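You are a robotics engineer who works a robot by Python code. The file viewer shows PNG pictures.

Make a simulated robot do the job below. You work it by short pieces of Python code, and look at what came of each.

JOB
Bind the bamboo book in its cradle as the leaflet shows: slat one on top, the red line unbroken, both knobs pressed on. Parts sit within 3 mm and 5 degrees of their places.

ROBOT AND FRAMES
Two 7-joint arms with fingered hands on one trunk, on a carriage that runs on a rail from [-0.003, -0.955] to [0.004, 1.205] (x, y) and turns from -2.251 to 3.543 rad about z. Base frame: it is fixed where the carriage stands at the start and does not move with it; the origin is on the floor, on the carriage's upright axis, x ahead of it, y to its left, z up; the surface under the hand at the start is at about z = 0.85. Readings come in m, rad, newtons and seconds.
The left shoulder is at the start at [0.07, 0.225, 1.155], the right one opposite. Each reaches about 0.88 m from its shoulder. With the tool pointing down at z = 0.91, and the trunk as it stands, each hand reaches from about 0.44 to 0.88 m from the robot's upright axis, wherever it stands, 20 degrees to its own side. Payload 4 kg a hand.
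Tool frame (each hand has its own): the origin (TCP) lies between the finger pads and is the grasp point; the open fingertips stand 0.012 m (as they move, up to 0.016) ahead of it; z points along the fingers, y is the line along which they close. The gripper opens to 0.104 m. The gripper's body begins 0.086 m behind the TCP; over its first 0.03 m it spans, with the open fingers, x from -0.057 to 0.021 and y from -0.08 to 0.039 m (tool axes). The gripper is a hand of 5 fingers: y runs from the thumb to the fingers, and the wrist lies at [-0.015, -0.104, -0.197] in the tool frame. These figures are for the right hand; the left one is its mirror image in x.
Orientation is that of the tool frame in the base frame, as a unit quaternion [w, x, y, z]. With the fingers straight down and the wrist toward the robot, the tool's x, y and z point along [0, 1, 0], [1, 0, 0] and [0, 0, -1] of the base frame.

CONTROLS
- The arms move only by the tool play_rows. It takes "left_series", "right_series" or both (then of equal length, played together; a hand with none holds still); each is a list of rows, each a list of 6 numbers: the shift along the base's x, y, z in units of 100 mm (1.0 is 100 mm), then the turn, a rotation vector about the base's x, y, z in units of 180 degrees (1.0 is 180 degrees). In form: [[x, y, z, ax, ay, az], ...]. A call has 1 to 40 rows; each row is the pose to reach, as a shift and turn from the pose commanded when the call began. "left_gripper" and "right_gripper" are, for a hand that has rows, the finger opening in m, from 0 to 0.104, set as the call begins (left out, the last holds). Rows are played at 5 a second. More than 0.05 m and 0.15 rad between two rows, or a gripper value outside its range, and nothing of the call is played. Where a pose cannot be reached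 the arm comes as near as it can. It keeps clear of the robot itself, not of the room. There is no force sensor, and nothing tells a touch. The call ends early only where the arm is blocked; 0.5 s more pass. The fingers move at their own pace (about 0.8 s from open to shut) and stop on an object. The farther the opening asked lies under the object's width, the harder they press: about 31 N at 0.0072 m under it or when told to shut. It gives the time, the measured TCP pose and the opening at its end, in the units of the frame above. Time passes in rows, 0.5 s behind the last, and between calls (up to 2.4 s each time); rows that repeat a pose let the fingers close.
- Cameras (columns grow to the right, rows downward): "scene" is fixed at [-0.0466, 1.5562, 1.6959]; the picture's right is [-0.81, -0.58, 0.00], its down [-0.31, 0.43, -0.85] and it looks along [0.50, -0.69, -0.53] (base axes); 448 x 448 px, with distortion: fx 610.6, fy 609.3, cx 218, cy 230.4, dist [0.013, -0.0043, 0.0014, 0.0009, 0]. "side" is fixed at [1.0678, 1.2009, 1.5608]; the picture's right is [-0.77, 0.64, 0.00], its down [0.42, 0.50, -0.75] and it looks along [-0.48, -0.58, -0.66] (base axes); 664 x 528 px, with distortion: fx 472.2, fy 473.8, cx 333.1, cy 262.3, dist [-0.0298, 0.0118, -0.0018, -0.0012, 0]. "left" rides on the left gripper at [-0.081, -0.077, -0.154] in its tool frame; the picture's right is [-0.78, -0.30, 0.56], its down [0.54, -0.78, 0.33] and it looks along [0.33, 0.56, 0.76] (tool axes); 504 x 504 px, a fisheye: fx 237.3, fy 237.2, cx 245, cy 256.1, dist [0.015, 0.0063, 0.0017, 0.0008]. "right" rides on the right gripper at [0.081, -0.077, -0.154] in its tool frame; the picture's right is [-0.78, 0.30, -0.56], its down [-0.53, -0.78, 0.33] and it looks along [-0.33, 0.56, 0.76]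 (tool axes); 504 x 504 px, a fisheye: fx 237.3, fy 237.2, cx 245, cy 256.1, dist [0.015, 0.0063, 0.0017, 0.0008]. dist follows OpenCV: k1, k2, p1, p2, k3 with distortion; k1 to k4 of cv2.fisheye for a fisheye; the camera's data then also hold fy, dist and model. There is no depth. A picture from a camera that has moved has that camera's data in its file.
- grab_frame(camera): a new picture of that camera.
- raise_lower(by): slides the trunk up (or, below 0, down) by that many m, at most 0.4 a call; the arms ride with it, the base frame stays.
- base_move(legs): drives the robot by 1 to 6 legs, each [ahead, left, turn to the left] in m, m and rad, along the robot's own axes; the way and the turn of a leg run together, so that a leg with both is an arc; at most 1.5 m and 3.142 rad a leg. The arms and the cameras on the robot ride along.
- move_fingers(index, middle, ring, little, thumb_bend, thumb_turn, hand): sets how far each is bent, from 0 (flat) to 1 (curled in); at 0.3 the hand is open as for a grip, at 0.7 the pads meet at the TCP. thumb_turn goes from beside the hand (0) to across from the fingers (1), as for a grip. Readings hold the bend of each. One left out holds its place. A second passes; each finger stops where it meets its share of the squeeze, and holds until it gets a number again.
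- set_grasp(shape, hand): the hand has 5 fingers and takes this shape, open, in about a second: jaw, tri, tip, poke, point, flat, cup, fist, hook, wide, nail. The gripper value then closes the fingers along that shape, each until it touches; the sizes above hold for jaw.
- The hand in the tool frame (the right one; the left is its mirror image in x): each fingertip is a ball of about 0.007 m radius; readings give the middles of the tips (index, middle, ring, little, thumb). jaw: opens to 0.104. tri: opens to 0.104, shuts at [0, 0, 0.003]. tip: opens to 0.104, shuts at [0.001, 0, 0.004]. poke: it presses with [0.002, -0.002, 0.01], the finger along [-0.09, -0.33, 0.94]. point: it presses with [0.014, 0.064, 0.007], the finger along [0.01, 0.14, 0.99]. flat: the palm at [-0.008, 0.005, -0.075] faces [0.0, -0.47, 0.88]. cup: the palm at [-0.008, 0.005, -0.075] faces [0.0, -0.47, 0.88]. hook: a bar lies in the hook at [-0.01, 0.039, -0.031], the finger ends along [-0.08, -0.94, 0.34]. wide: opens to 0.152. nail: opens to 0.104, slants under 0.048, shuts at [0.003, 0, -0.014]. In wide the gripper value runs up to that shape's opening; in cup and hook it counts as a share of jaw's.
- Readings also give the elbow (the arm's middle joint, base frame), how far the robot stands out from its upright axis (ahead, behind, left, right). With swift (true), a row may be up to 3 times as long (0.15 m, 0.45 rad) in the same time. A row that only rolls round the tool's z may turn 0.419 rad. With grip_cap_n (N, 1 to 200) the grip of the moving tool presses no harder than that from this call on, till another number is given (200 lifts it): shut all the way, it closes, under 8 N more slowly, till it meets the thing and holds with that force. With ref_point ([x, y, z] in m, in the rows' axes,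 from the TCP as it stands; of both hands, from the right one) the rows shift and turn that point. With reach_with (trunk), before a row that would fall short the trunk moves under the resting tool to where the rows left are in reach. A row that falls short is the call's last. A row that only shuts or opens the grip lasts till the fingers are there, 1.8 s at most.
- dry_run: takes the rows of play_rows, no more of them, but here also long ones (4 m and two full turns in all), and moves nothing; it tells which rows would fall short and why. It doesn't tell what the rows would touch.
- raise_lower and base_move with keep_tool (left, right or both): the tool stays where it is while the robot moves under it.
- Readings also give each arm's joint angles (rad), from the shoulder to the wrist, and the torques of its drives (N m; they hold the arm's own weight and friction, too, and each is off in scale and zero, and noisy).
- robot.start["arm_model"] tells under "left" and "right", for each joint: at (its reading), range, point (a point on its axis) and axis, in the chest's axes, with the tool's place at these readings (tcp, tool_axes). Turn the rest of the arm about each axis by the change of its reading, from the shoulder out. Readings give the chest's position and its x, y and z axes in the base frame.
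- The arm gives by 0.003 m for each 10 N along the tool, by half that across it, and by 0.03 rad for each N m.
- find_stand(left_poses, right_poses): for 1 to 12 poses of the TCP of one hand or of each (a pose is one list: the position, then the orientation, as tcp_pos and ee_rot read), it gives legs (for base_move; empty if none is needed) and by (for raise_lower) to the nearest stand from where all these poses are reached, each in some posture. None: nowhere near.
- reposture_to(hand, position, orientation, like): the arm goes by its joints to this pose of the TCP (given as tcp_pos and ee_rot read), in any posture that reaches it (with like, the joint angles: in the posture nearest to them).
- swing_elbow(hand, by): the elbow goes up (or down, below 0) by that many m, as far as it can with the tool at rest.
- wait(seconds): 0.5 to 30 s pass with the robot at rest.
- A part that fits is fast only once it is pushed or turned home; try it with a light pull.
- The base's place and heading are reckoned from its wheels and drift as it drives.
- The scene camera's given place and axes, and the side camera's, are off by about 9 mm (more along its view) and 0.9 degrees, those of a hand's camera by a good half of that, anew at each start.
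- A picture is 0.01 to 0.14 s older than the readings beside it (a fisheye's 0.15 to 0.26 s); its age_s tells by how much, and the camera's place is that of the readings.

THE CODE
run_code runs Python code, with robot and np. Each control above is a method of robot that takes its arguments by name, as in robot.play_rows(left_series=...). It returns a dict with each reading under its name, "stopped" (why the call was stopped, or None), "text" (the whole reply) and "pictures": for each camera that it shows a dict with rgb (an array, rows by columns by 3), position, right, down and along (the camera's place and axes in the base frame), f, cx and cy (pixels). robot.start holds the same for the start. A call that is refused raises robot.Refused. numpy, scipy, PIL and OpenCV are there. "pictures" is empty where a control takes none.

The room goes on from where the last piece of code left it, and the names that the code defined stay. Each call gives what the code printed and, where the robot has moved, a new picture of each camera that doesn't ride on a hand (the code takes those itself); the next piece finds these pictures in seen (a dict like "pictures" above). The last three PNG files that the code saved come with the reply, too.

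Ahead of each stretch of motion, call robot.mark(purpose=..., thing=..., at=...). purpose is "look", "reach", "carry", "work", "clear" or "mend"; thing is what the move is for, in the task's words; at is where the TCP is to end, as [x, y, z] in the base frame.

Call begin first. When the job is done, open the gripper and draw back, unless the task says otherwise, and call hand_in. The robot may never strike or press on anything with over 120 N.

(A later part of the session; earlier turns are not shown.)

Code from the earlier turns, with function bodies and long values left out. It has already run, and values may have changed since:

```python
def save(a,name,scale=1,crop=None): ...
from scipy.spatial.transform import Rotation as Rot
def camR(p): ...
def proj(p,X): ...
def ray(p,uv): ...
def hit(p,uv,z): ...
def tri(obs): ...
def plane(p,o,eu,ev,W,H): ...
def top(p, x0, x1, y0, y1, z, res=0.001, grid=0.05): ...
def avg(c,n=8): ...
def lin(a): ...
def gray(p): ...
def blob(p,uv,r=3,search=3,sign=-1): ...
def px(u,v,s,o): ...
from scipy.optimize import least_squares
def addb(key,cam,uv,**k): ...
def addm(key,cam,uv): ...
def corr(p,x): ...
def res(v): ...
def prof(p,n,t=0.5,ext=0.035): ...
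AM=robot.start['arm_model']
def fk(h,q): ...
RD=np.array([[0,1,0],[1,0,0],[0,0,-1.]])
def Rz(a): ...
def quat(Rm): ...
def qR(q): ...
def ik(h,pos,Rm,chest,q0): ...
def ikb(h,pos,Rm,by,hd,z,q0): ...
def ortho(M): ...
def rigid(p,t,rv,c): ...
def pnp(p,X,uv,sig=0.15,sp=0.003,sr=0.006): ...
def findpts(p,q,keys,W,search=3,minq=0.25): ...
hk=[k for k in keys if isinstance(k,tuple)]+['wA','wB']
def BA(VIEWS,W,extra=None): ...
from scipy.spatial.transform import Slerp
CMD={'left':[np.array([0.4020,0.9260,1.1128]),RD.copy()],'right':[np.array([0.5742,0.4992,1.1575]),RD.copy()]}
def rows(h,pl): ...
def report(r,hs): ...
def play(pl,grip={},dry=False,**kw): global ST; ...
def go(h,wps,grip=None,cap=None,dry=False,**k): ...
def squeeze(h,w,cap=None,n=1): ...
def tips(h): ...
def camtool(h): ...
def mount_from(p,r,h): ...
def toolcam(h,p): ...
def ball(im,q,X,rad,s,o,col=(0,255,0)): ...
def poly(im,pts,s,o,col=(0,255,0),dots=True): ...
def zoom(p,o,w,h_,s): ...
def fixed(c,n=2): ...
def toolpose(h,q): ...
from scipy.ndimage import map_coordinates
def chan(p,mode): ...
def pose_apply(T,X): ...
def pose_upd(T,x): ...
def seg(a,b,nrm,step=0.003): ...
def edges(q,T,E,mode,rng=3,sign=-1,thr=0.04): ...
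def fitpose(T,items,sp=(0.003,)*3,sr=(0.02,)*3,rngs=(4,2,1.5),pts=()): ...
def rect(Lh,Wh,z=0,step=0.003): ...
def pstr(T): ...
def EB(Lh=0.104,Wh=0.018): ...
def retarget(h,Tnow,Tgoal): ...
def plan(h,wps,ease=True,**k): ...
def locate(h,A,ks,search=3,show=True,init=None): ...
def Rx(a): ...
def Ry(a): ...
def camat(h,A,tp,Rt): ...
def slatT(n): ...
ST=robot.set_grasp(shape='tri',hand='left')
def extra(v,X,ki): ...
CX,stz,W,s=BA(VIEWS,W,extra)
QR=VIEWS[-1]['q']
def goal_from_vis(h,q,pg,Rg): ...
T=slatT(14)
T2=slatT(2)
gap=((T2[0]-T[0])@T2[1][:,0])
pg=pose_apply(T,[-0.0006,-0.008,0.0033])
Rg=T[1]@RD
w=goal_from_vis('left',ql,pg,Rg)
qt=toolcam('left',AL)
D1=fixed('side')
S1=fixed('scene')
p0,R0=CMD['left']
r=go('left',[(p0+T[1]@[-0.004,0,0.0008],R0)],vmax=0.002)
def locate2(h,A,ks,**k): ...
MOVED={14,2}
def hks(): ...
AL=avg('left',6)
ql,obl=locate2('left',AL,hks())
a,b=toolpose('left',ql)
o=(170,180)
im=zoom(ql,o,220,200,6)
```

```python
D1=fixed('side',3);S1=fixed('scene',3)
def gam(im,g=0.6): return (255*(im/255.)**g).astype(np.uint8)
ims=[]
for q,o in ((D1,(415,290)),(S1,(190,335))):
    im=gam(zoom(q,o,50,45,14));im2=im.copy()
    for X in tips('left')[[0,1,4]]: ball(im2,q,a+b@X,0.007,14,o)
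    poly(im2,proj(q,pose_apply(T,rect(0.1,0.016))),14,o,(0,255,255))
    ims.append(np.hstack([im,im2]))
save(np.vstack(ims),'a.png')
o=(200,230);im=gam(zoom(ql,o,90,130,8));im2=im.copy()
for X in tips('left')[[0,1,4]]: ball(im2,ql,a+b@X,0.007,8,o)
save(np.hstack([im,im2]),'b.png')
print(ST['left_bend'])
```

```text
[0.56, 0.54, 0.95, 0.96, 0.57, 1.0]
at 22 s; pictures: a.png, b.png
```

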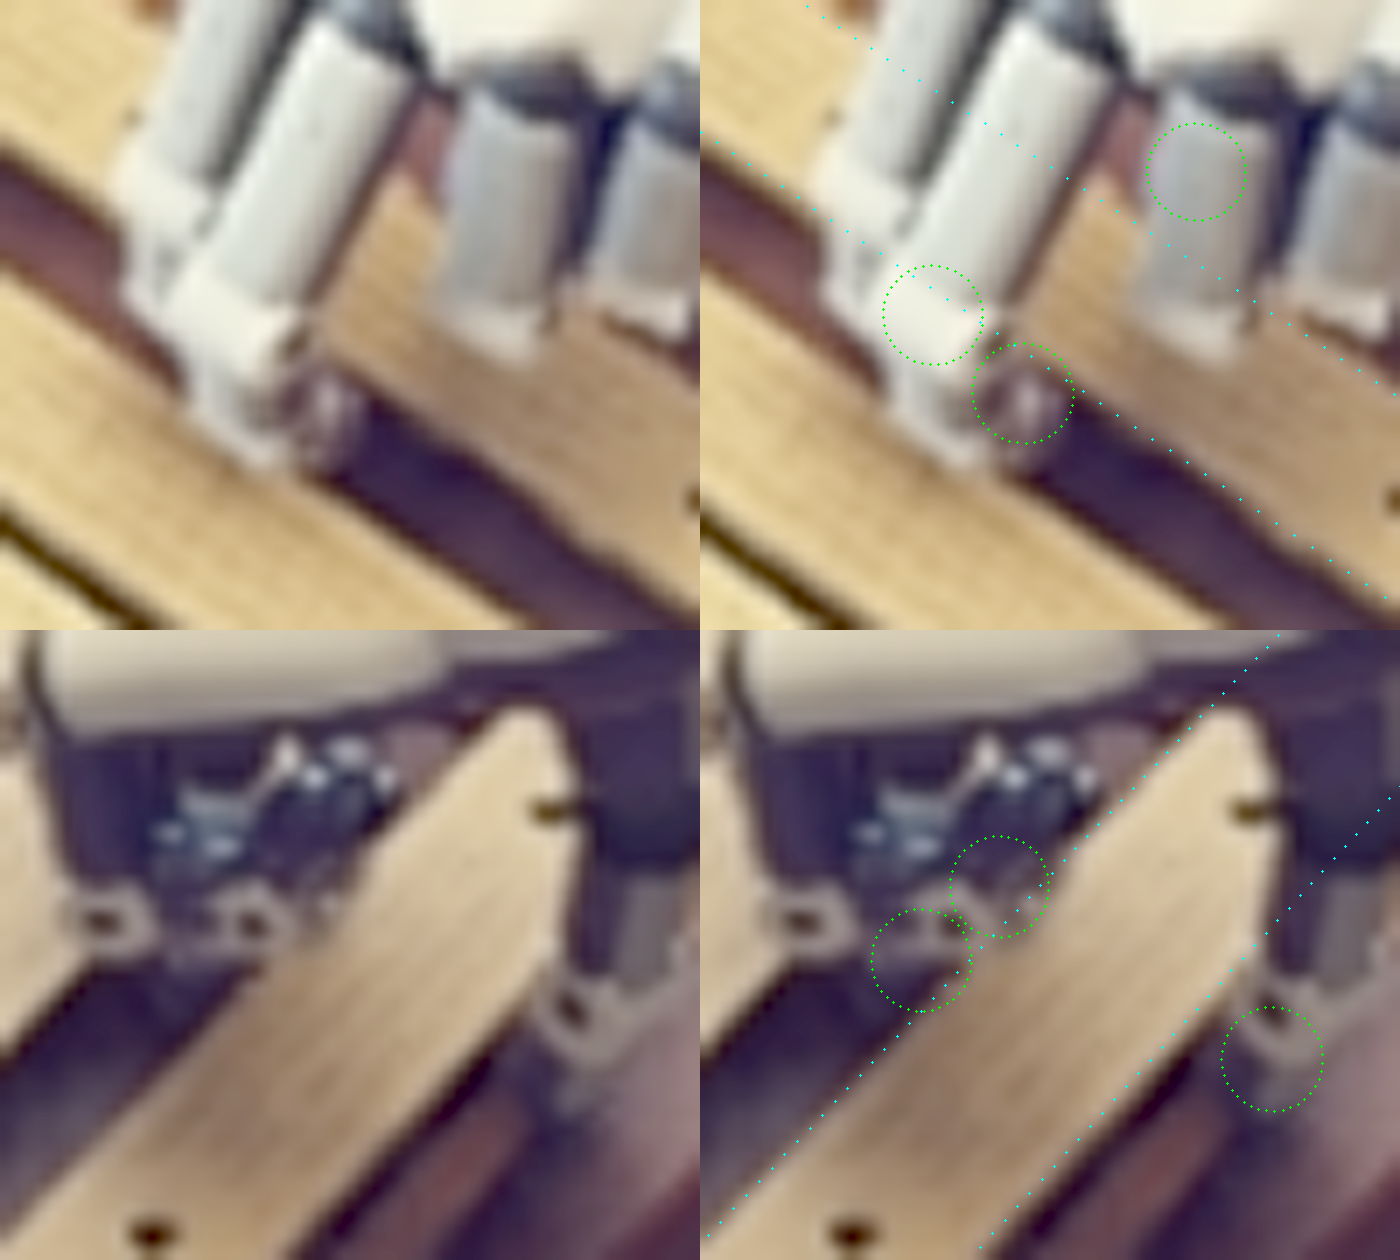

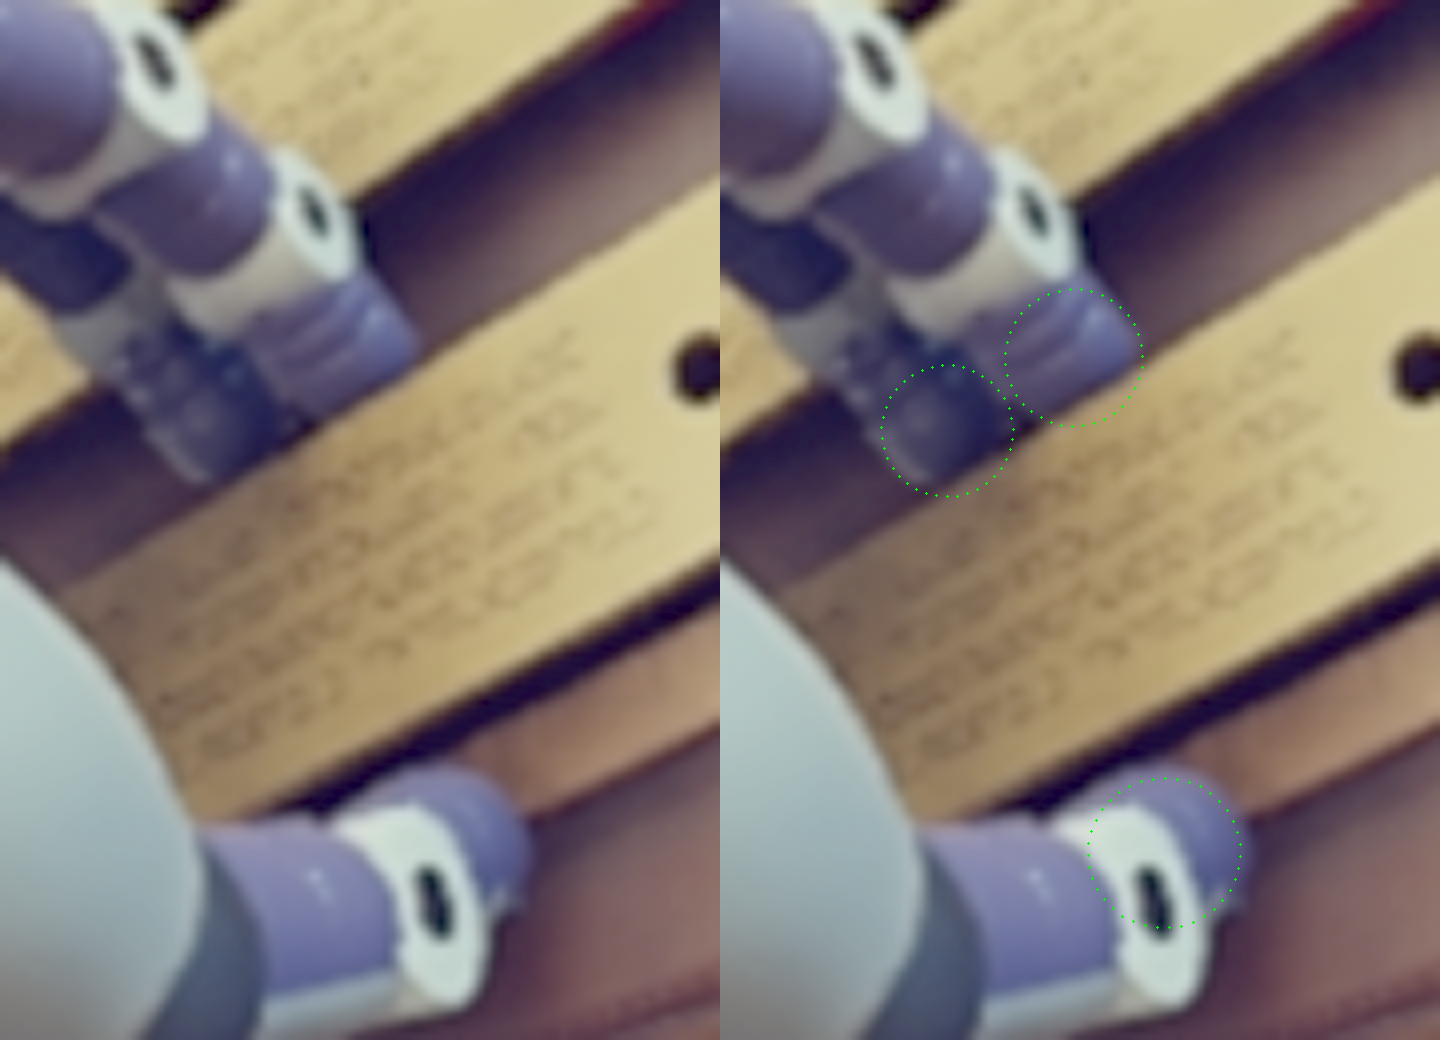

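```python
r=squeeze('left',0.0,cap=10);print(tips('left'),r['left_joint torques'])
AL=avg('left',6);ql,obl=locate2('left',AL,hks())
def ES(Lh=0.1,Wh=0.016):
    return seg([-Wh,-0.097,0],[-Wh,-0.03,0],[-1,0,0])+seg([Wh,-0.097,0],[Wh,-0.035,0],[1,0,0])+seg([-Wh+.003,-Lh,0],[Wh-.003,-Lh,0],[0,-1,0],0.002)+seg([-Wh,0.075,0],[-Wh,0.097,0],[-1,0,0],0.002)+seg([-Wh+.003,Lh,0],[Wh-.012,Lh,0],[0,1,0],0.002)
a,b=toolpose('left',ql)
T0=(np.array([T[0][0]-0.003,T[0][1],T[0][2]]),T[1])
hc,_=blob(AL,proj(ql,pose_apply(T0,[0,-0.05,0])),r=6,search=5)
TS,info,M=fitpose(T0,[(ql,ES(),'slat',-1)],sp=(0.003,0.003,0.002),sr=(0.02,0.02,0.05),rngs=(5,3,1.5),pts=[(ql,[0,-0.05,0],hc,0.1)]);print(pstr(TS),info)
print('slat in tool',((TS[0]-a)@b*1000).round(1),(Rot.from_matrix(b.T@TS[1]@RD).as_rotvec()*1000).round(1))
o=(130,200);im=zoom(ql,o,250,200,5);poly(im,proj(ql,pose_apply(TS,rect(0.1,0.016))),5,o);poly(im,M[0][2],5,o,(0,255,255));save(im,'a.png')
```

```text
left t 23.3 cmd [0.4785 0.8325 0.8653] read-cmd mm [0.4 1.  1.5] mrad [-0. -1. -2.] w 0.0284 stopped None
[[-0.0092  0.02    0.0036]
 [ 0.0088  0.0213  0.0045]
 [ 0.0252 -0.0069 -0.0574]
 [ 0.0359 -0.0082 -0.0626]
 [-0.0003 -0.022   0.0032]] [8.81, 9.21, 7.03, 0.1, -0.63, 0.52, 0.1]
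loc left 17 err 0.20 vis-cmd mm [ 0.9 -0.1  1.1] mrad [-0.1 -1.6 -1.9]
[0.4784 0.8408 0.8629] rpy(mrad) [  2.5 -13.1  64.8] [(77, 0.07)]
slat in tool [ 8.5 -0.5  3.4] [-14.1   3.3  -5.4]
at 23 s; pictures: scene, side, a.png
```

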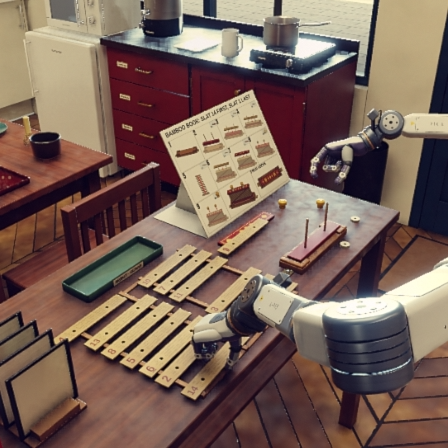

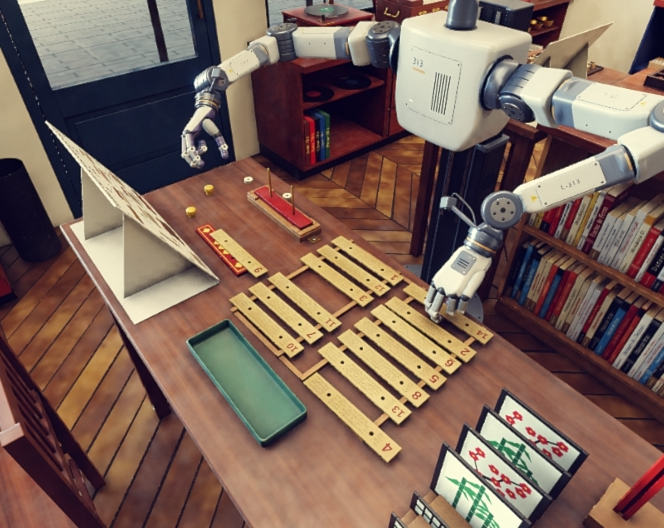

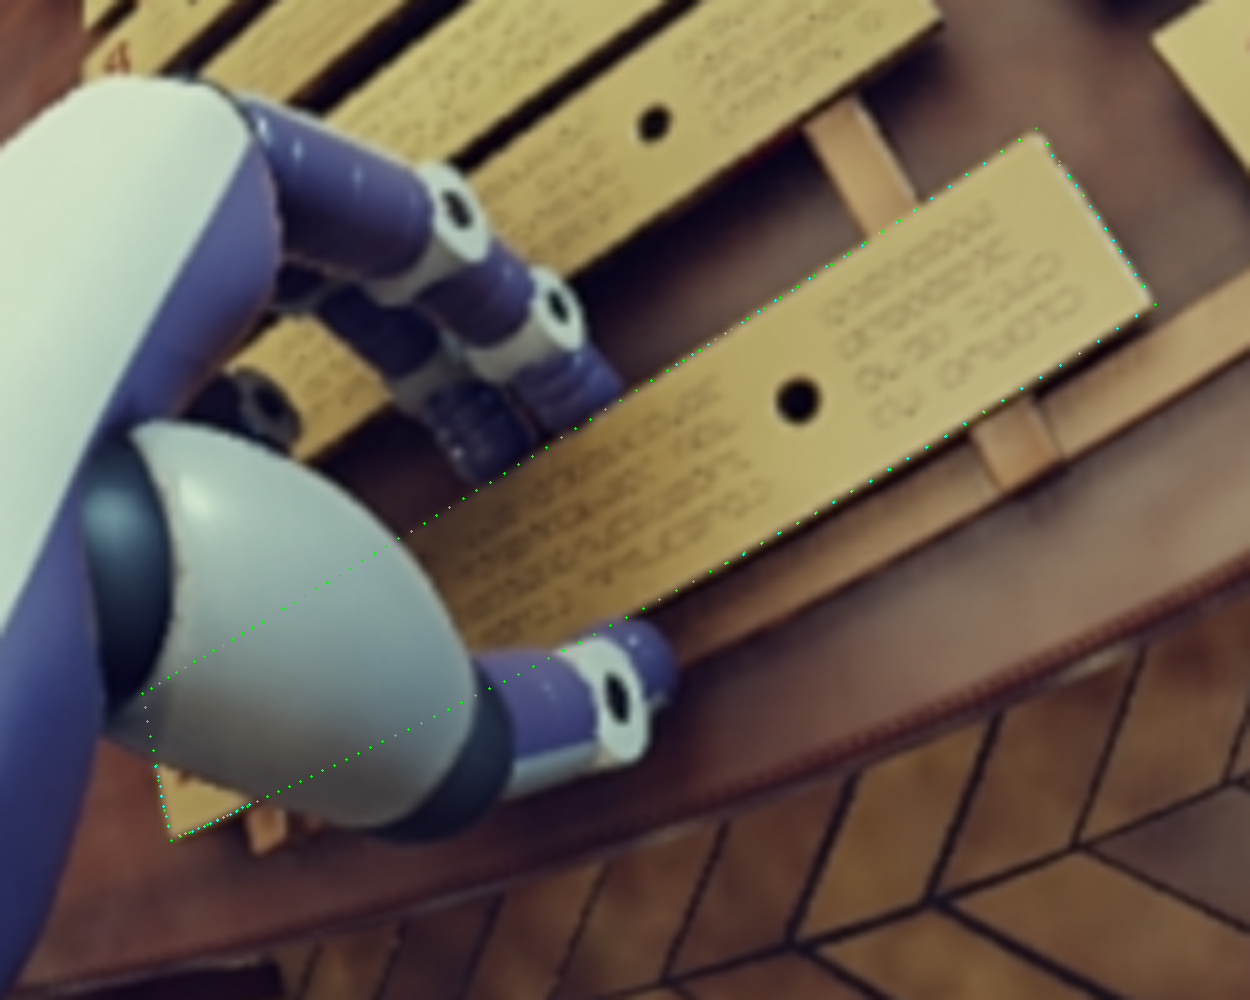

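```python
def cam_now(h,q0,n=6):
    p=avg(h,n);q=dict(q0);q.pop('g',None);q['rgb']=p['rgb'];return q
def rodline(q,x,y,zs,rad=0.002):
    out=[];A=q['rgb'].astype(float)/255
    for z in zs:
        X=np.array([x,y,z]);u=proj(q,X);t=proj(q,X+[0,0,0.001])-u;t/=np.linalg.norm(t);n=np.array([-t[1],t[0]])
        hw=max(rad*q['f']/np.linalg.norm(X-q['position']),0.9)
        s=np.arange(-hw-5,hw+5.01,0.1);Pp=u+s[:,None,None]*n+np.array([-1,0,1.])[None,:,None]*t
        I=np.stack([map_coordinates(A[...,c],[Pp[...,1],Pp[...,0]],order=3).mean(1) for c in range(3)],1)
        m=np.abs(s)>hw+3;bg=np.stack([np.polyval(np.polyfit(s[m],I[m,c],1),s) for c in range(3)],1)
        if np.abs(I-bg)[m].max()>0.05: continue
        d=np.linalg.norm(I-bg,axis=1)
        if d.max()<0.12: continue
        i=np.where(d>0.4*d.max())[0];out.append((z,u+n*(s[i[0]]+s[i[-1]])/2,n,(s[i[-1]]-s[i[0]])/q['f']*np.linalg.norm(X-q['position'])))
    return out
qr=cam_now('right',QR);D1=fixed('side',3);S1=fixed('scene',3)
ROD={}
for nm,y in (('R',0.2978),('L',0.3978)):
    xy=np.array([0.5325,y])
    for it in range(2):
        M=[(q,rodline(q,xy[0],xy[1],np.arange(0.884,0.957,0.003))) for q in (qr,D1,S1)]
        f=lambda v:np.concatenate([[((proj(q,[v[0],v[1],z])-u)@n)/0.2 for z,u,n,w in m] for q,m in M if m])
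        s=least_squares(f,xy,loss='cauchy',x_scale=0.001);xy=s.x
    print(nm,xy.round(4),[(len(m),np.round(np.median([((proj(q,[xy[0],xy[1],z])-u)@n) for z,u,n,w in m]),2),np.round(np.median([w for z,u,n,w in m]),4)) for q,m in M if m]);ROD[nm]=xy
def EBR(Lh=0.104,Wh=0.018): return seg([-Wh,-0.1,0],[-Wh,0.1,0],[-1,0,0])+seg([Wh,-0.1,0],[Wh,0.1,0],[1,0,0])+seg([-Wh+.003,-Lh,0],[Wh-.003,-Lh,0],[0,-1,0],0.002)+seg([-Wh+.003,Lh,0],[Wh-.003,Lh,0],[0,1,0],0.002)
c=(ROD['L']+ROD['R'])/2;TBD=(np.array([c[0],c[1],0.8785]),Rz(-(ROD['L'][0]-ROD['R'][0])/0.1))
o=(20,285);im=zoom(qr,o,190,135,7);poly(im,proj(qr,pose_apply(TBD,rect(0.104,0.018))),7,o)
for y in (-0.05,0.05): poly(im,proj(qr,pose_apply(TBD,[[0,y,z] for z in np.arange(0,0.0821,0.0041)])),7,o)
save(im,'a.png');print(pstr(TBD))
```

```text
R [0.532  0.2994] [(25, np.float64(-0.04), np.float64(0.007)), (17, np.float64(-0.12), np.float64(0.0082)), (16, np.float64(-0.15), np.float64(0.0054))]
L [0.5328 0.3984] [(19, np.float64(-0.09), np.float64(0.0078)), (13, np.float64(-0.4), np.float64(0.0072)), (23, np.float64(-0.01), np.float64(0.0054))]
[0.5324 0.3489 0.8785] rpy(mrad) [ 0.   0.  -8.6]
at 23 s; pictures: a.png
```

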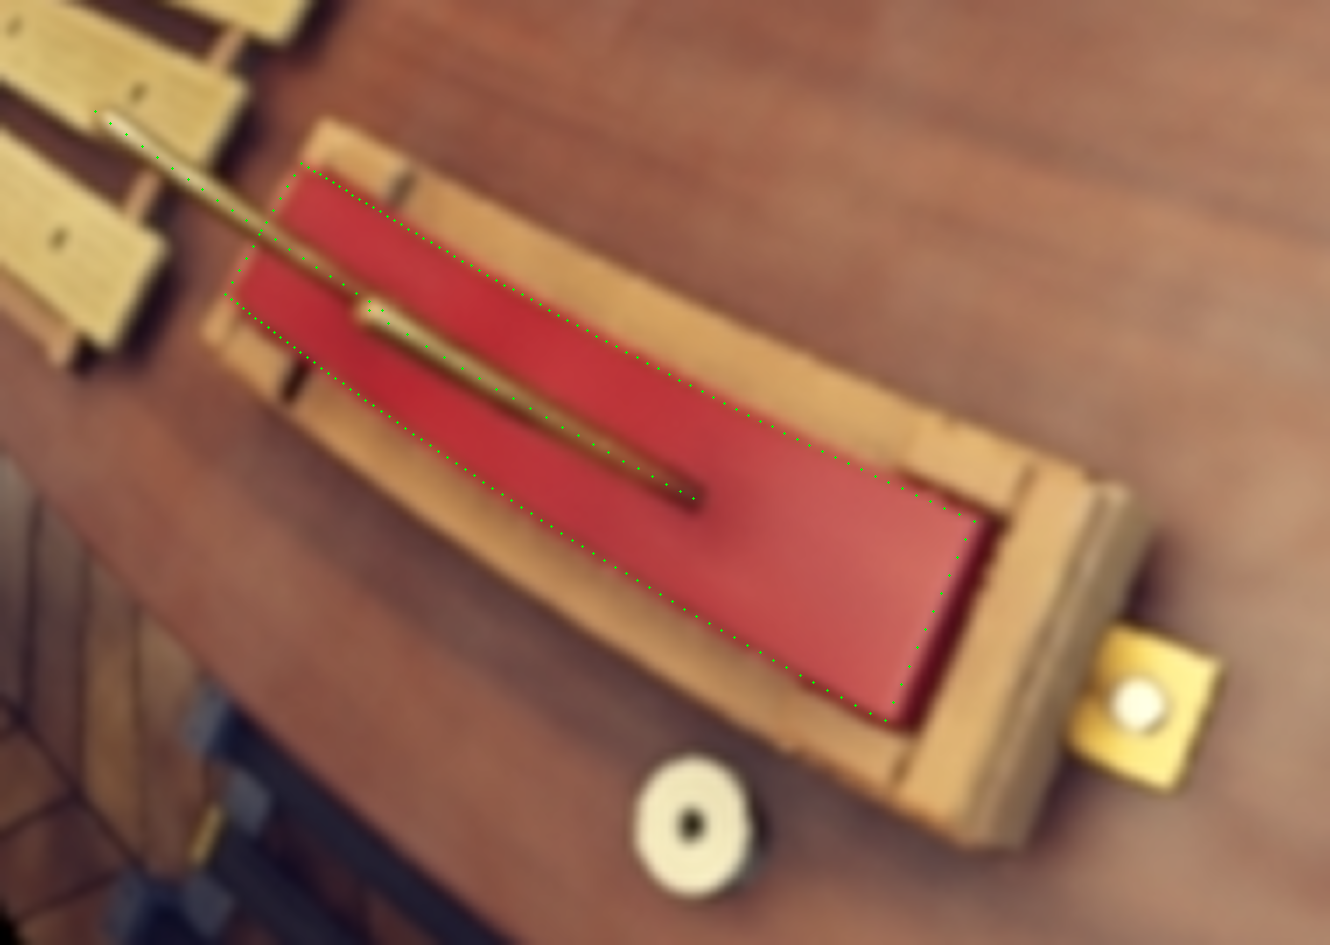

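```python
W['sR']=W['sR']
def inhand(h,q,TS):
    a,b=toolpose(h,q);return (TS[0]-a)@b,b.T@TS[1]
def tool_for(Tin,Tg):
    Rt=Tg[1]@Tin[1].T;return Tg[0]-Rt@Tin[0],Rt
TRod=(np.array([0.5324,0.3485,0.960]),Rz(-0.0075))
TIN=inhand('left',ql,(TS[0],Rz(0.0648)))
pg,Rg=tool_for(TIN,(TRod[0]+[0,0,0.009],TRod[1]));print(pg)
def carry_wps(p0,R0,pg,Rg):
    d=pg-p0;Lh=np.hypot(d[0],d[1])
    mid=p0+d*np.clip((Lh-0.19)/Lh,0.25,0.6);mid[2]=pg[2]+0.02
    return [(p0+[0,0,0.035],R0),(mid,Slerp([0,1],Rot.from_matrix([R0,Rg]))(0.6).as_matrix()),(pg+[0,0,0.018],Rg),(pg,Rg)]
wps=carry_wps(*CMD['left'],pg,Rg);kw=dict(rnd=[0.02,0.06,0.015],slow=[(0,0.008,0.008)])
print(go('left',wps,dry=True,**kw))
robot.mark(purpose="carry",thing="slat 14 onto the rods",at=[pg[0],pg[1],0.888])
r=go('left',wps,**kw);print(tips('left'),r['left_joint angles'])
AL=avg('left',6);AR=avg('right',6);save(AL['rgb'],'a.png',2);save(AR['rgb'],'b.png',2)
```

```text
[0.53275353 0.34000177 0.97243985]
left hand would fall short: row 11, 12, 13, 14, 15, 16, 17 (row 11: joint 1, 2 at its end (1 is at the shoulder); short by 0.04 m and 0.0 rad; another posture of the arm reaches the last pose; with reach_with the robot looks for a place from which the rows are in reach)
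left fingertips at the last pose, as now bent (base frame): [[0.554, 0.331, 0.969], [0.553, 0.349, 0.969], [0.527, 0.365, 1.03], [0.526, 0.376, 1.037], [0.511, 0.34, 0.97]]
left t 26.1 cmd [0.5328 0.34   0.9724] read-cmd mm [-20.2 185.9  17.3] mrad [-2.  2. 24.] w 0.027 stopped None
[[-0.008   0.0208  0.0035]
 [ 0.0086  0.0203  0.0041]
 [ 0.0244 -0.0052 -0.065 ]
 [ 0.0369 -0.0061 -0.0706]
 [-0.0004 -0.0205  0.0034]] [-1.147, 2.56, 1.21, 2.1, 1.154, -1.265, 1.628]
at 26 s; pictures: scene, side, a.png, b.png
```

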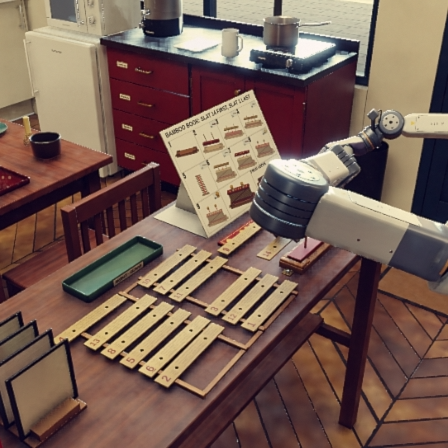

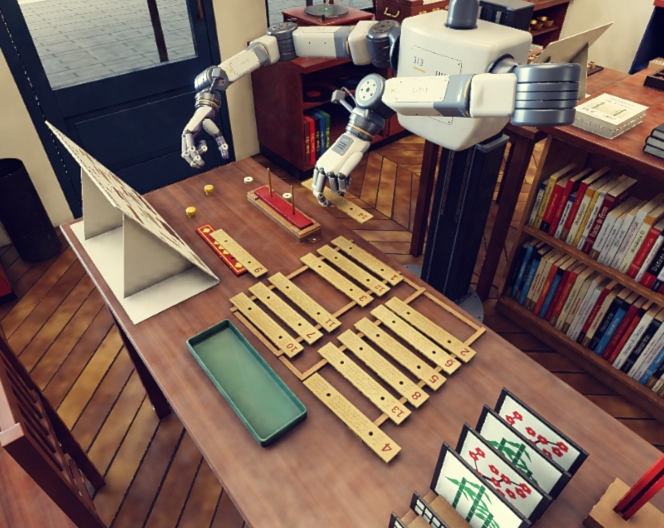

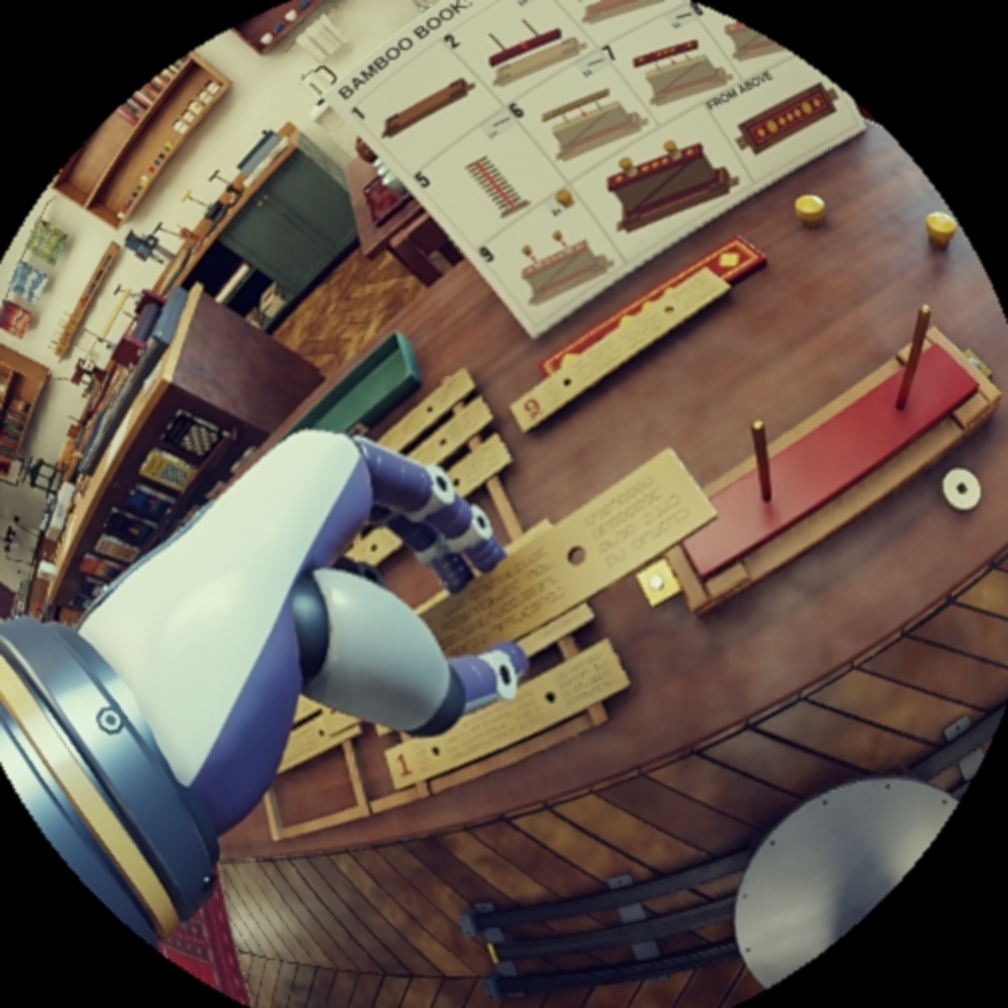

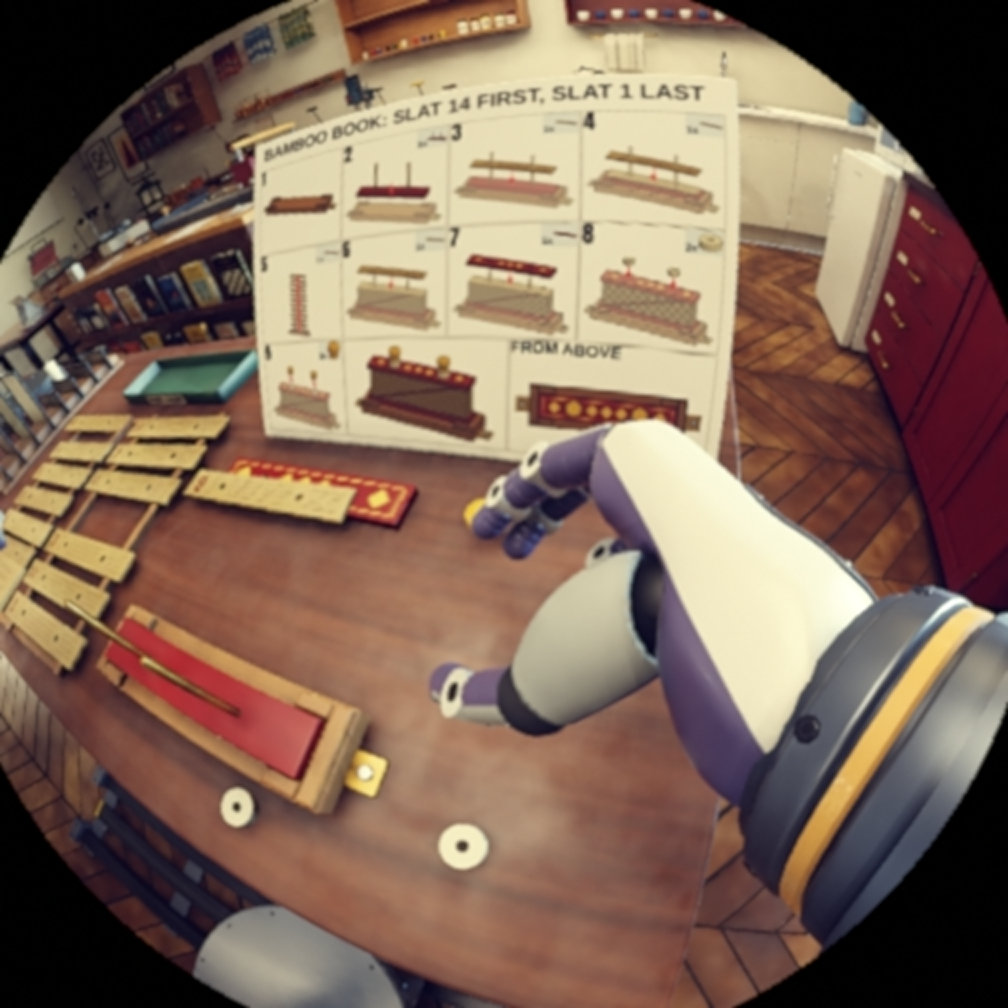

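```python
print(ST['text'])
print(robot.dry_run(left_series=[[0,0,0,0,0,0]])['text'])
CMD['left']=[np.array(ST['left_tcp_pos']),qR(ST['left_ee_rot'])]
print(CMD['left'][0]+tips('left')@CMD['left'][1].T)
HOV=(pg.copy(),Rg.copy())
for via in ([0.48,0.85,0.99],[0.46,0.92,0.99],[0.44,0.9,0.95],[0.42,0.85,0.99],[0.5,0.95,0.93],[0.40,0.80,1.0]):
    try: print(via,go('left',[(np.array(via),Rg),(pg+[0,0,0.018],Rg),(pg,Rg)],dry=True,rnd=0.005).split('\n')[0])
    except Exception as e: print(via,e)
```

```text
t: 26.1
left_tcp_pos: [0.5126, 0.5259, 0.9897]
left_ee_rot: [0.0, 0.703, 0.711, -0.002]
left_gripper_width: 0.027
left_shape: tri
left_bend: [0.59, 0.6, 1.0, 1.0, 0.6, 1.0]
left_fingertips: [[-0.008, 0.0208, 0.0035], [0.0086, 0.0203, 0.0041], [0.0244, -0.0052, -0.065], [0.0369, -0.0061, -0.0706], [-0.0004, -0.0205, 0.0034]]
left_joint angles: [-1.147, 2.56, 1.21, 2.1, 1.154, -1.265, 1.628]
left_joint torques: [14.9, 0.04, 5.96, -1.51, -0.74, 0.12, 0.06]
left_elbow: [0.3435, 0.847, 1.2679]
left hand out of reach, approached as far as the arm can: row 11 (row 11: joint 1, 2 at its end (1 is at the shoulder); short by 0.04 m and 0.0 rad)
right_tcp_pos: [0.6082, 0.1529, 0.9561]
right_ee_rot: [-0.271, 0.653, 0.654, 0.27]
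right_gripper_width: 0.0543
right_shape: tri
right_bend: [0.49, 0.49, 0.95, 0.96, 0.49, 1.0]
right_fingertips: [[0.0093, 0.034, 0.0039], [-0.0085, 0.0342, 0.0043], [-0.0251, -0.0075, -0.0554], [-0.0359, -0.0079, -0.062], [-0.0005, -0.0354, 0.0039]]
right_joint angles: [1.216, 1.223, -1.318, 1.587, -1.117, 0.642, -2.826]
right_joint torques: [13.56, 5.9, 8.43, 1.48, 0.51, -0.88, -0.2]
right_elbow: [0.2006, -0.0875, 1.1126]
left joints allow a turn about the tool's z of: [1.92, 0.0]
trunk travel left (down, up): [-0.65, 0.29]
robot x, y, heading: [0.0032, 0.4507, 0.0]
stands out: [0.674, 0.228, 0.977, 1.624]
chest position: [0.0008, 0.4489, 1.1534]
chest axes: [[1.0, 0.0, 0.0007], [0.0, 1.0, 0.0], [-0.0007, 0.0, 1.0]]
every row is in reach
left fingertips at the last pose, as now bent (base frame): [[0.534, 0.518, 0.985], [0.533, 0.535, 0.985], [0.507, 0.551, 1.054], [0.506, 0.563, 1.06], [0.492, 0.526, 0.986]]
[[0.53347929 0.51812586 0.98616336]
 [0.53278974 0.53471737 0.98551809]
 [0.507307   0.55042443 1.05464564]
 [0.50628132 0.56292933 1.060213  ]
 [0.49209636 0.52525848 0.98635947]]
[0.48, 0.85, 0.99] left hand would fall short: row 16, 17, 18, 19, 20, 21, 22 (row 16: joint 1, 2 at its end (1 is at the shoulder); short by 0.024 m and 0.0 rad; another posture of the arm reaches the last pose; with reach_with the robot looks for a place from which the rows are in reach)
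[0.46, 0.92, 0.99] left hand would fall short: row 19, 20, 21, 22, 23, 24, 25 (row 19: joint 1, 2 at its end (1 is at the shoulder); short by 0.023 m and 0.0 rad; another posture of the arm reaches the last pose; with reach_with the robot looks for a place from which the rows are in reach)
[0.44, 0.9, 0.95] left hand would fall short: row 19, 20, 21, 22, 23, 24, 25 (row 19: joint 1, 2 at its end (1 is at the shoulder); short by 0.033 m and 0.0 rad; another posture of the arm reaches the last pose; with reach_with the robot looks for a place from which the rows are in reach)
[0.42, 0.85, 0.99] left hand would fall short: row 17, 18, 19, 20, 21, 22, 23 (row 17: joint 1, 2 at its end (1 is at the shoulder); short by 0.03 m and 0.0 rad; another posture of the arm reaches the last pose; with reach_with the robot looks for a place from which the rows are in reach)
[0.5, 0.95, 0.93] left hand would fall short: row 21, 22, 23, 24, 25, 26, 27 (row 21: joint 1, 2 at its end (1 is at the shoulder); short by 0.039 m and 0.0 rad; another posture of the arm reaches the last pose; with reach_with the robot looks for a place from which the rows are in reach)
[0.4, 0.8, 1.0] left hand would fall short: row 15, 16, 17, 18, 19, 20, 21 (row 15: joint 1, 2 at its end (1 is at the shoulder); short by 0.03 m and 0.0 rad; another posture of the arm reaches the last pose; with reach_with the robot looks for a place from which the rows are in reach)
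at 26 s; pictures: scene, side
```

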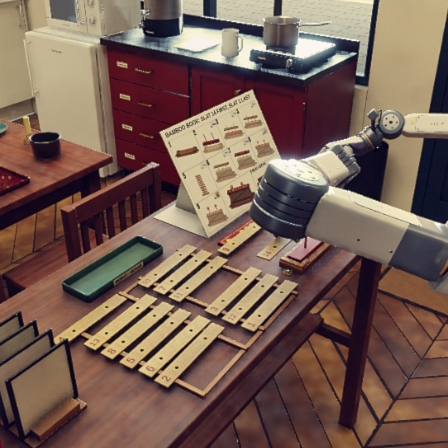

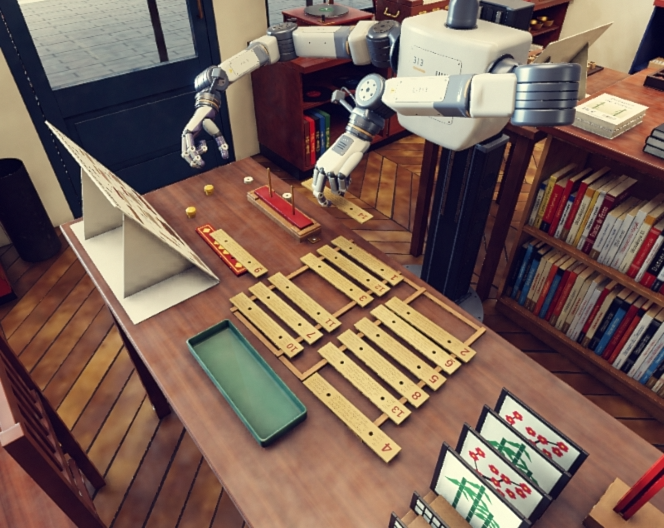

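```python
CH=np.array([0.001,0.4495,1.155])
qc=np.array(ST['left_joint angles']);good=np.array([1.5,0.3,-1.6,1.8,0.85,-1.45,1.6])
def simlin(qa,qb):
    out=[]
    for t in np.linspace(0,1,21):
        p,Rm,_=fk('left',qa+(qb-qa)*t);out.append(np.r_[p+CH,np.degrees(Rot.from_matrix(Rm@RD.T).magnitude()),min((p+CH+Rm@[0.108,0,0])[2],(p+CH+Rm@[-0.092,0,0])[2])])
    return np.array(out)
for tgt in ([0.533,0.34,1.03],[0.52,0.53,1.03],[0.5,0.7,1.03]):
    qb,e,mg=ik('left',np.array(tgt),Rg,CH,good);o=simlin(qc,qb);print(tgt,qb.round(2));print(o[::2].round(2))
q=qc
for y in (0.6,0.7,0.8,0.85,0.9):
    q,e,mg=ik('left',np.array([0.49,y,1.0]),Rg,CH,q);qb,e,mg=ik('left',np.array([0.49,y,1.0]),Rg,CH,np.array([0.8,1.0,-1.0,2.1,0.8,-1.2,1.1]))
    o=simlin(q,qb);print(y,q.round(2),qb.round(2),o[10].round(2),o[:,4].min().round(3))
```

```text
[0.533, 0.34, 1.03] [ 1.92  0.05 -1.73  1.62  1.26 -1.41  1.61]
[[ 0.51  0.53  0.99  0.65  0.99]
 [ 0.56  0.7   1.05 23.65  1.04]
 [ 0.55  0.85  1.07 43.55  1.06]
 [ 0.51  0.94  1.05 59.    1.02]
 [ 0.5   0.94  0.99 69.02  0.95]
 [ 0.53  0.87  0.94 72.81  0.89]
 [ 0.57  0.75  0.93 70.    0.87]
 [ 0.59  0.6   0.95 60.67  0.9 ]
 [ 0.57  0.47  0.99 45.33  0.94]
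 [ 0.54  0.38  1.02 24.8   0.98]
 [ 0.53  0.34  1.03  0.74  1.03]]
[0.52, 0.53, 1.03] [ 1.91  0.63 -1.72  2.06  1.19 -1.4   1.47]
[[ 0.51  0.53  0.99  0.65  0.99]
 [ 0.55  0.68  1.04 18.97  1.03]
 [ 0.54  0.8   1.08 34.41  1.07]
 [ 0.51  0.89  1.08 45.93  1.07]
 [ 0.48  0.92  1.04 52.99  1.02]
 [ 0.48  0.89  1.   55.27  0.97]
 [ 0.5   0.82  0.98 52.67  0.94]
 [ 0.53  0.73  0.98 45.35  0.93]
 [ 0.53  0.63  1.   33.72  0.95]
 [ 0.52  0.56  1.01 18.36  0.99]
 [ 0.52  0.53  1.03  0.74  1.03]]
[0.5, 0.7, 1.03] [ 1.75  1.17 -1.52  2.2   1.2  -1.36  1.05]
[[ 0.51  0.53  0.99  0.65  0.99]
 [ 0.54  0.65  1.04 15.34  1.02]
 [ 0.54  0.77  1.08 27.44  1.06]
 [ 0.51  0.86  1.1  35.99  1.09]
 [ 0.48  0.91  1.09 40.77  1.08]
 [ 0.45  0.93  1.06 41.75  1.06]
 [ 0.45  0.91  1.03 39.05  1.02]
 [ 0.47  0.86  1.01 32.98  0.99]
 [ 0.48  0.8   1.01 24.    0.99]
 [ 0.49  0.74  1.01 12.65  1.  ]
 [ 0.5   0.7   1.03  0.74  1.03]]
0.6 [-0.86  2.4   0.91  2.24  1.2  -1.06  1.57] [ 1.79  0.88 -1.66  2.24  1.09 -1.41  1.4 ] [ 0.46  0.84  1.   41.18  0.97] 0.937
0.7 [-0.61  2.16  0.59  2.25  1.22 -0.91  1.29] [ 1.61  1.2  -1.47  2.25  1.11 -1.35  1.08] [ 0.46  0.84  0.99 23.45  0.98] 0.96
0.8 [-0.32  1.91  0.28  2.16  1.33 -0.87  0.87] [ 1.31  1.44 -1.15  2.16  1.21 -1.23  0.74] [0.47 0.86 1.   8.71 0.99] 0.984
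0.85 [-0.11  1.78  0.12  2.07  1.38 -0.93  0.64] [ 1.08  1.52 -0.93  2.07  1.29 -1.16  0.58] [0.48 0.87 1.   3.13 1.  ] 0.993
0.9 [ 0.24  1.71 -0.21  1.97  1.45 -0.95  0.44] [ 0.84  1.6  -0.73  1.97  1.39 -1.07  0.41] [0.49 0.91 1.   0.33 1.  ] 0.998
at 26 s; pictures: none, as the robot has not moved
```

```python
def okdry(t): return t.startswith('every row is in reach')
robot.mark(purpose="mend",thing="slat 14: change the left arm's posture",at=[0.49,0.69,1.0])
w=[(np.array([0.49,0.79,1.0]),Rg)]
t=go('left',w,dry=True,ease=False);assert okdry(t),t
r=go('left',w,ease=False);qc=np.array(r['left_joint angles']);print(qc)
tgt=np.array([0.50,0.69,1.0])
qb,e,mg=ik('left',tgt,Rg,CH,np.array([1.2,1.0,-1.2,2.2,0.9,-1.3,1.1]));print(qb.round(2),e);o=simlin(qc,qb);print(o[::2].round(2))
```

```text
left t 28.3 cmd [0.49 0.79 1.  ] read-cmd mm [ 0.4  0.2 -0.8] mrad [-0. -2.  3.] w 0.027 stopped None
[-0.63   1.778  0.684  2.173  1.26  -1.042  0.857]
[ 1.64  1.15 -1.5   2.22  1.11 -1.35  1.1 ] 0.0001996538739306247
[[ 0.49  0.79  1.    0.7   1.  ]
 [ 0.48  0.82  1.    4.78  1.  ]
 [ 0.47  0.83  0.99  9.25  0.99]
 [ 0.47  0.83  0.99 12.64  0.97]
 [ 0.47  0.82  0.98 14.85  0.96]
 [ 0.47  0.8   0.97 15.76  0.95]
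 [ 0.48  0.77  0.97 15.32  0.95]
 [ 0.49  0.74  0.97 13.5   0.95]
 [ 0.49  0.72  0.98 10.31  0.96]
 [ 0.5   0.7   0.99  5.79  0.98]
 [ 0.5   0.69  1.    0.74  1.  ]]
at 28 s; pictures: scene, side
```

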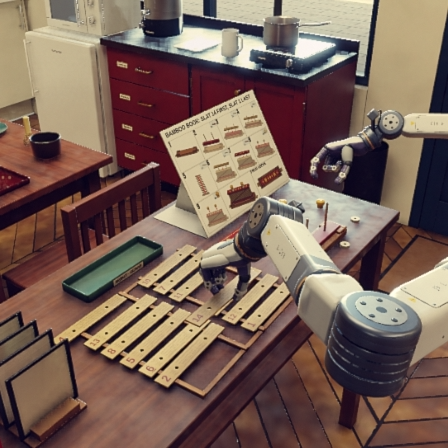

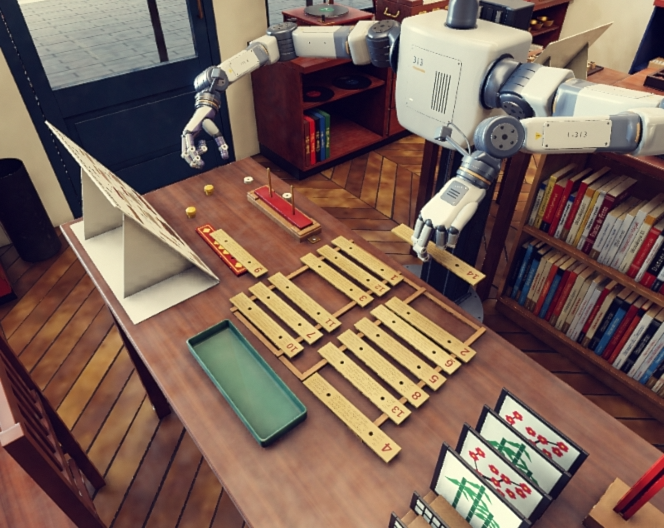

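```python
def ik_fix(h,pos,Rm,q0,j,val):
    rg=np.array(AM[h]['range'])
    def f(q):
        p,Rq,_=fk(h,q);return np.r_[(p+CH-pos)*1000,Rot.from_matrix(Rq@Rm.T).as_rotvec()*300,(q[j]-val)*30]
    return least_squares(f,q0,bounds=(rg[:,0],rg[:,1])).x
qb=ik_fix('left',tgt,Rg,qb,0,0.9);print(qb.round(2),(fk('left',qb)[2][3]+CH).round(2));o=simlin(qc,qb);print(o[::4].round(2),o[:,4].min())
assert o[:,4].min()>0.94
r=robot.reposture_to(hand='left',position=[float(x) for x in tgt],orientation=[float(x) for x in quat(Rg)],like=[float(x) for x in qb]);ST=r
CMD['left']=[tgt.copy(),Rg.copy()];report(r,['left']);print(r['left_joint angles'],r['left_elbow'],tips('left'))
w=[(pg+[0,0,0.022],Rg),(pg,Rg)]
t=go('left',w,dry=True,rnd=0.02);print(t)
if okdry(t):
    robot.mark(purpose="carry",thing="slat 14 onto the rods",at=[pg[0],pg[1],0.888])
    r=go('left',w,rnd=0.02);print(r['left_joint angles'],tips('left'))
    AL=avg('left',6);AR=avg('right',6);save(AL['rgb'],'a.png',2);save(AR['rgb'],'b.png',2)
```

```text
[ 0.9   0.93 -0.61  2.22  0.92 -1.73  0.87] [0.25 0.94 1.04]
[[ 0.49  0.79  1.    0.7   1.  ]
 [ 0.47  0.84  0.99  8.48  0.99]
 [ 0.46  0.85  0.98 13.25  0.97]
 [ 0.47  0.81  0.96 13.37  0.96]
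 [ 0.48  0.76  0.97  8.76  0.96]
 [ 0.5   0.69  1.    0.74  1.  ]] 0.9544258525940749
left t 31.9 cmd [0.5  0.69 1.  ] read-cmd mm [ 0.  -0.9  1.3] mrad [ 1. -1. -1.] w 0.0267 stopped None
[-0.623, 2.171, 0.681, 2.211, 1.307, -0.953, 1.236] [0.2029, 0.9471, 1.2876] [[-0.0089  0.0198  0.0037]
 [ 0.0086  0.0203  0.0041]
 [ 0.0245 -0.0043 -0.0657]
 [ 0.0369 -0.0061 -0.0706]
 [ 0.0005 -0.0217  0.0028]]
left hand would fall short: row 6, 7, 8, 9, 10, 11, 12 (row 6: joint 1, 2 at its end (1 is at the shoulder); short by 0.036 m and 0.0 rad; another posture of the arm reaches the last pose; with reach_with the robot looks for a place from which the rows are in reach)
left fingertips at the last pose, as now bent (base frame): [[0.553, 0.331, 0.968], [0.553, 0.349, 0.968], [0.529, 0.365, 1.038], [0.527, 0.377, 1.043], [0.511, 0.34, 0.969]]
at 32 s; pictures: scene, side
```

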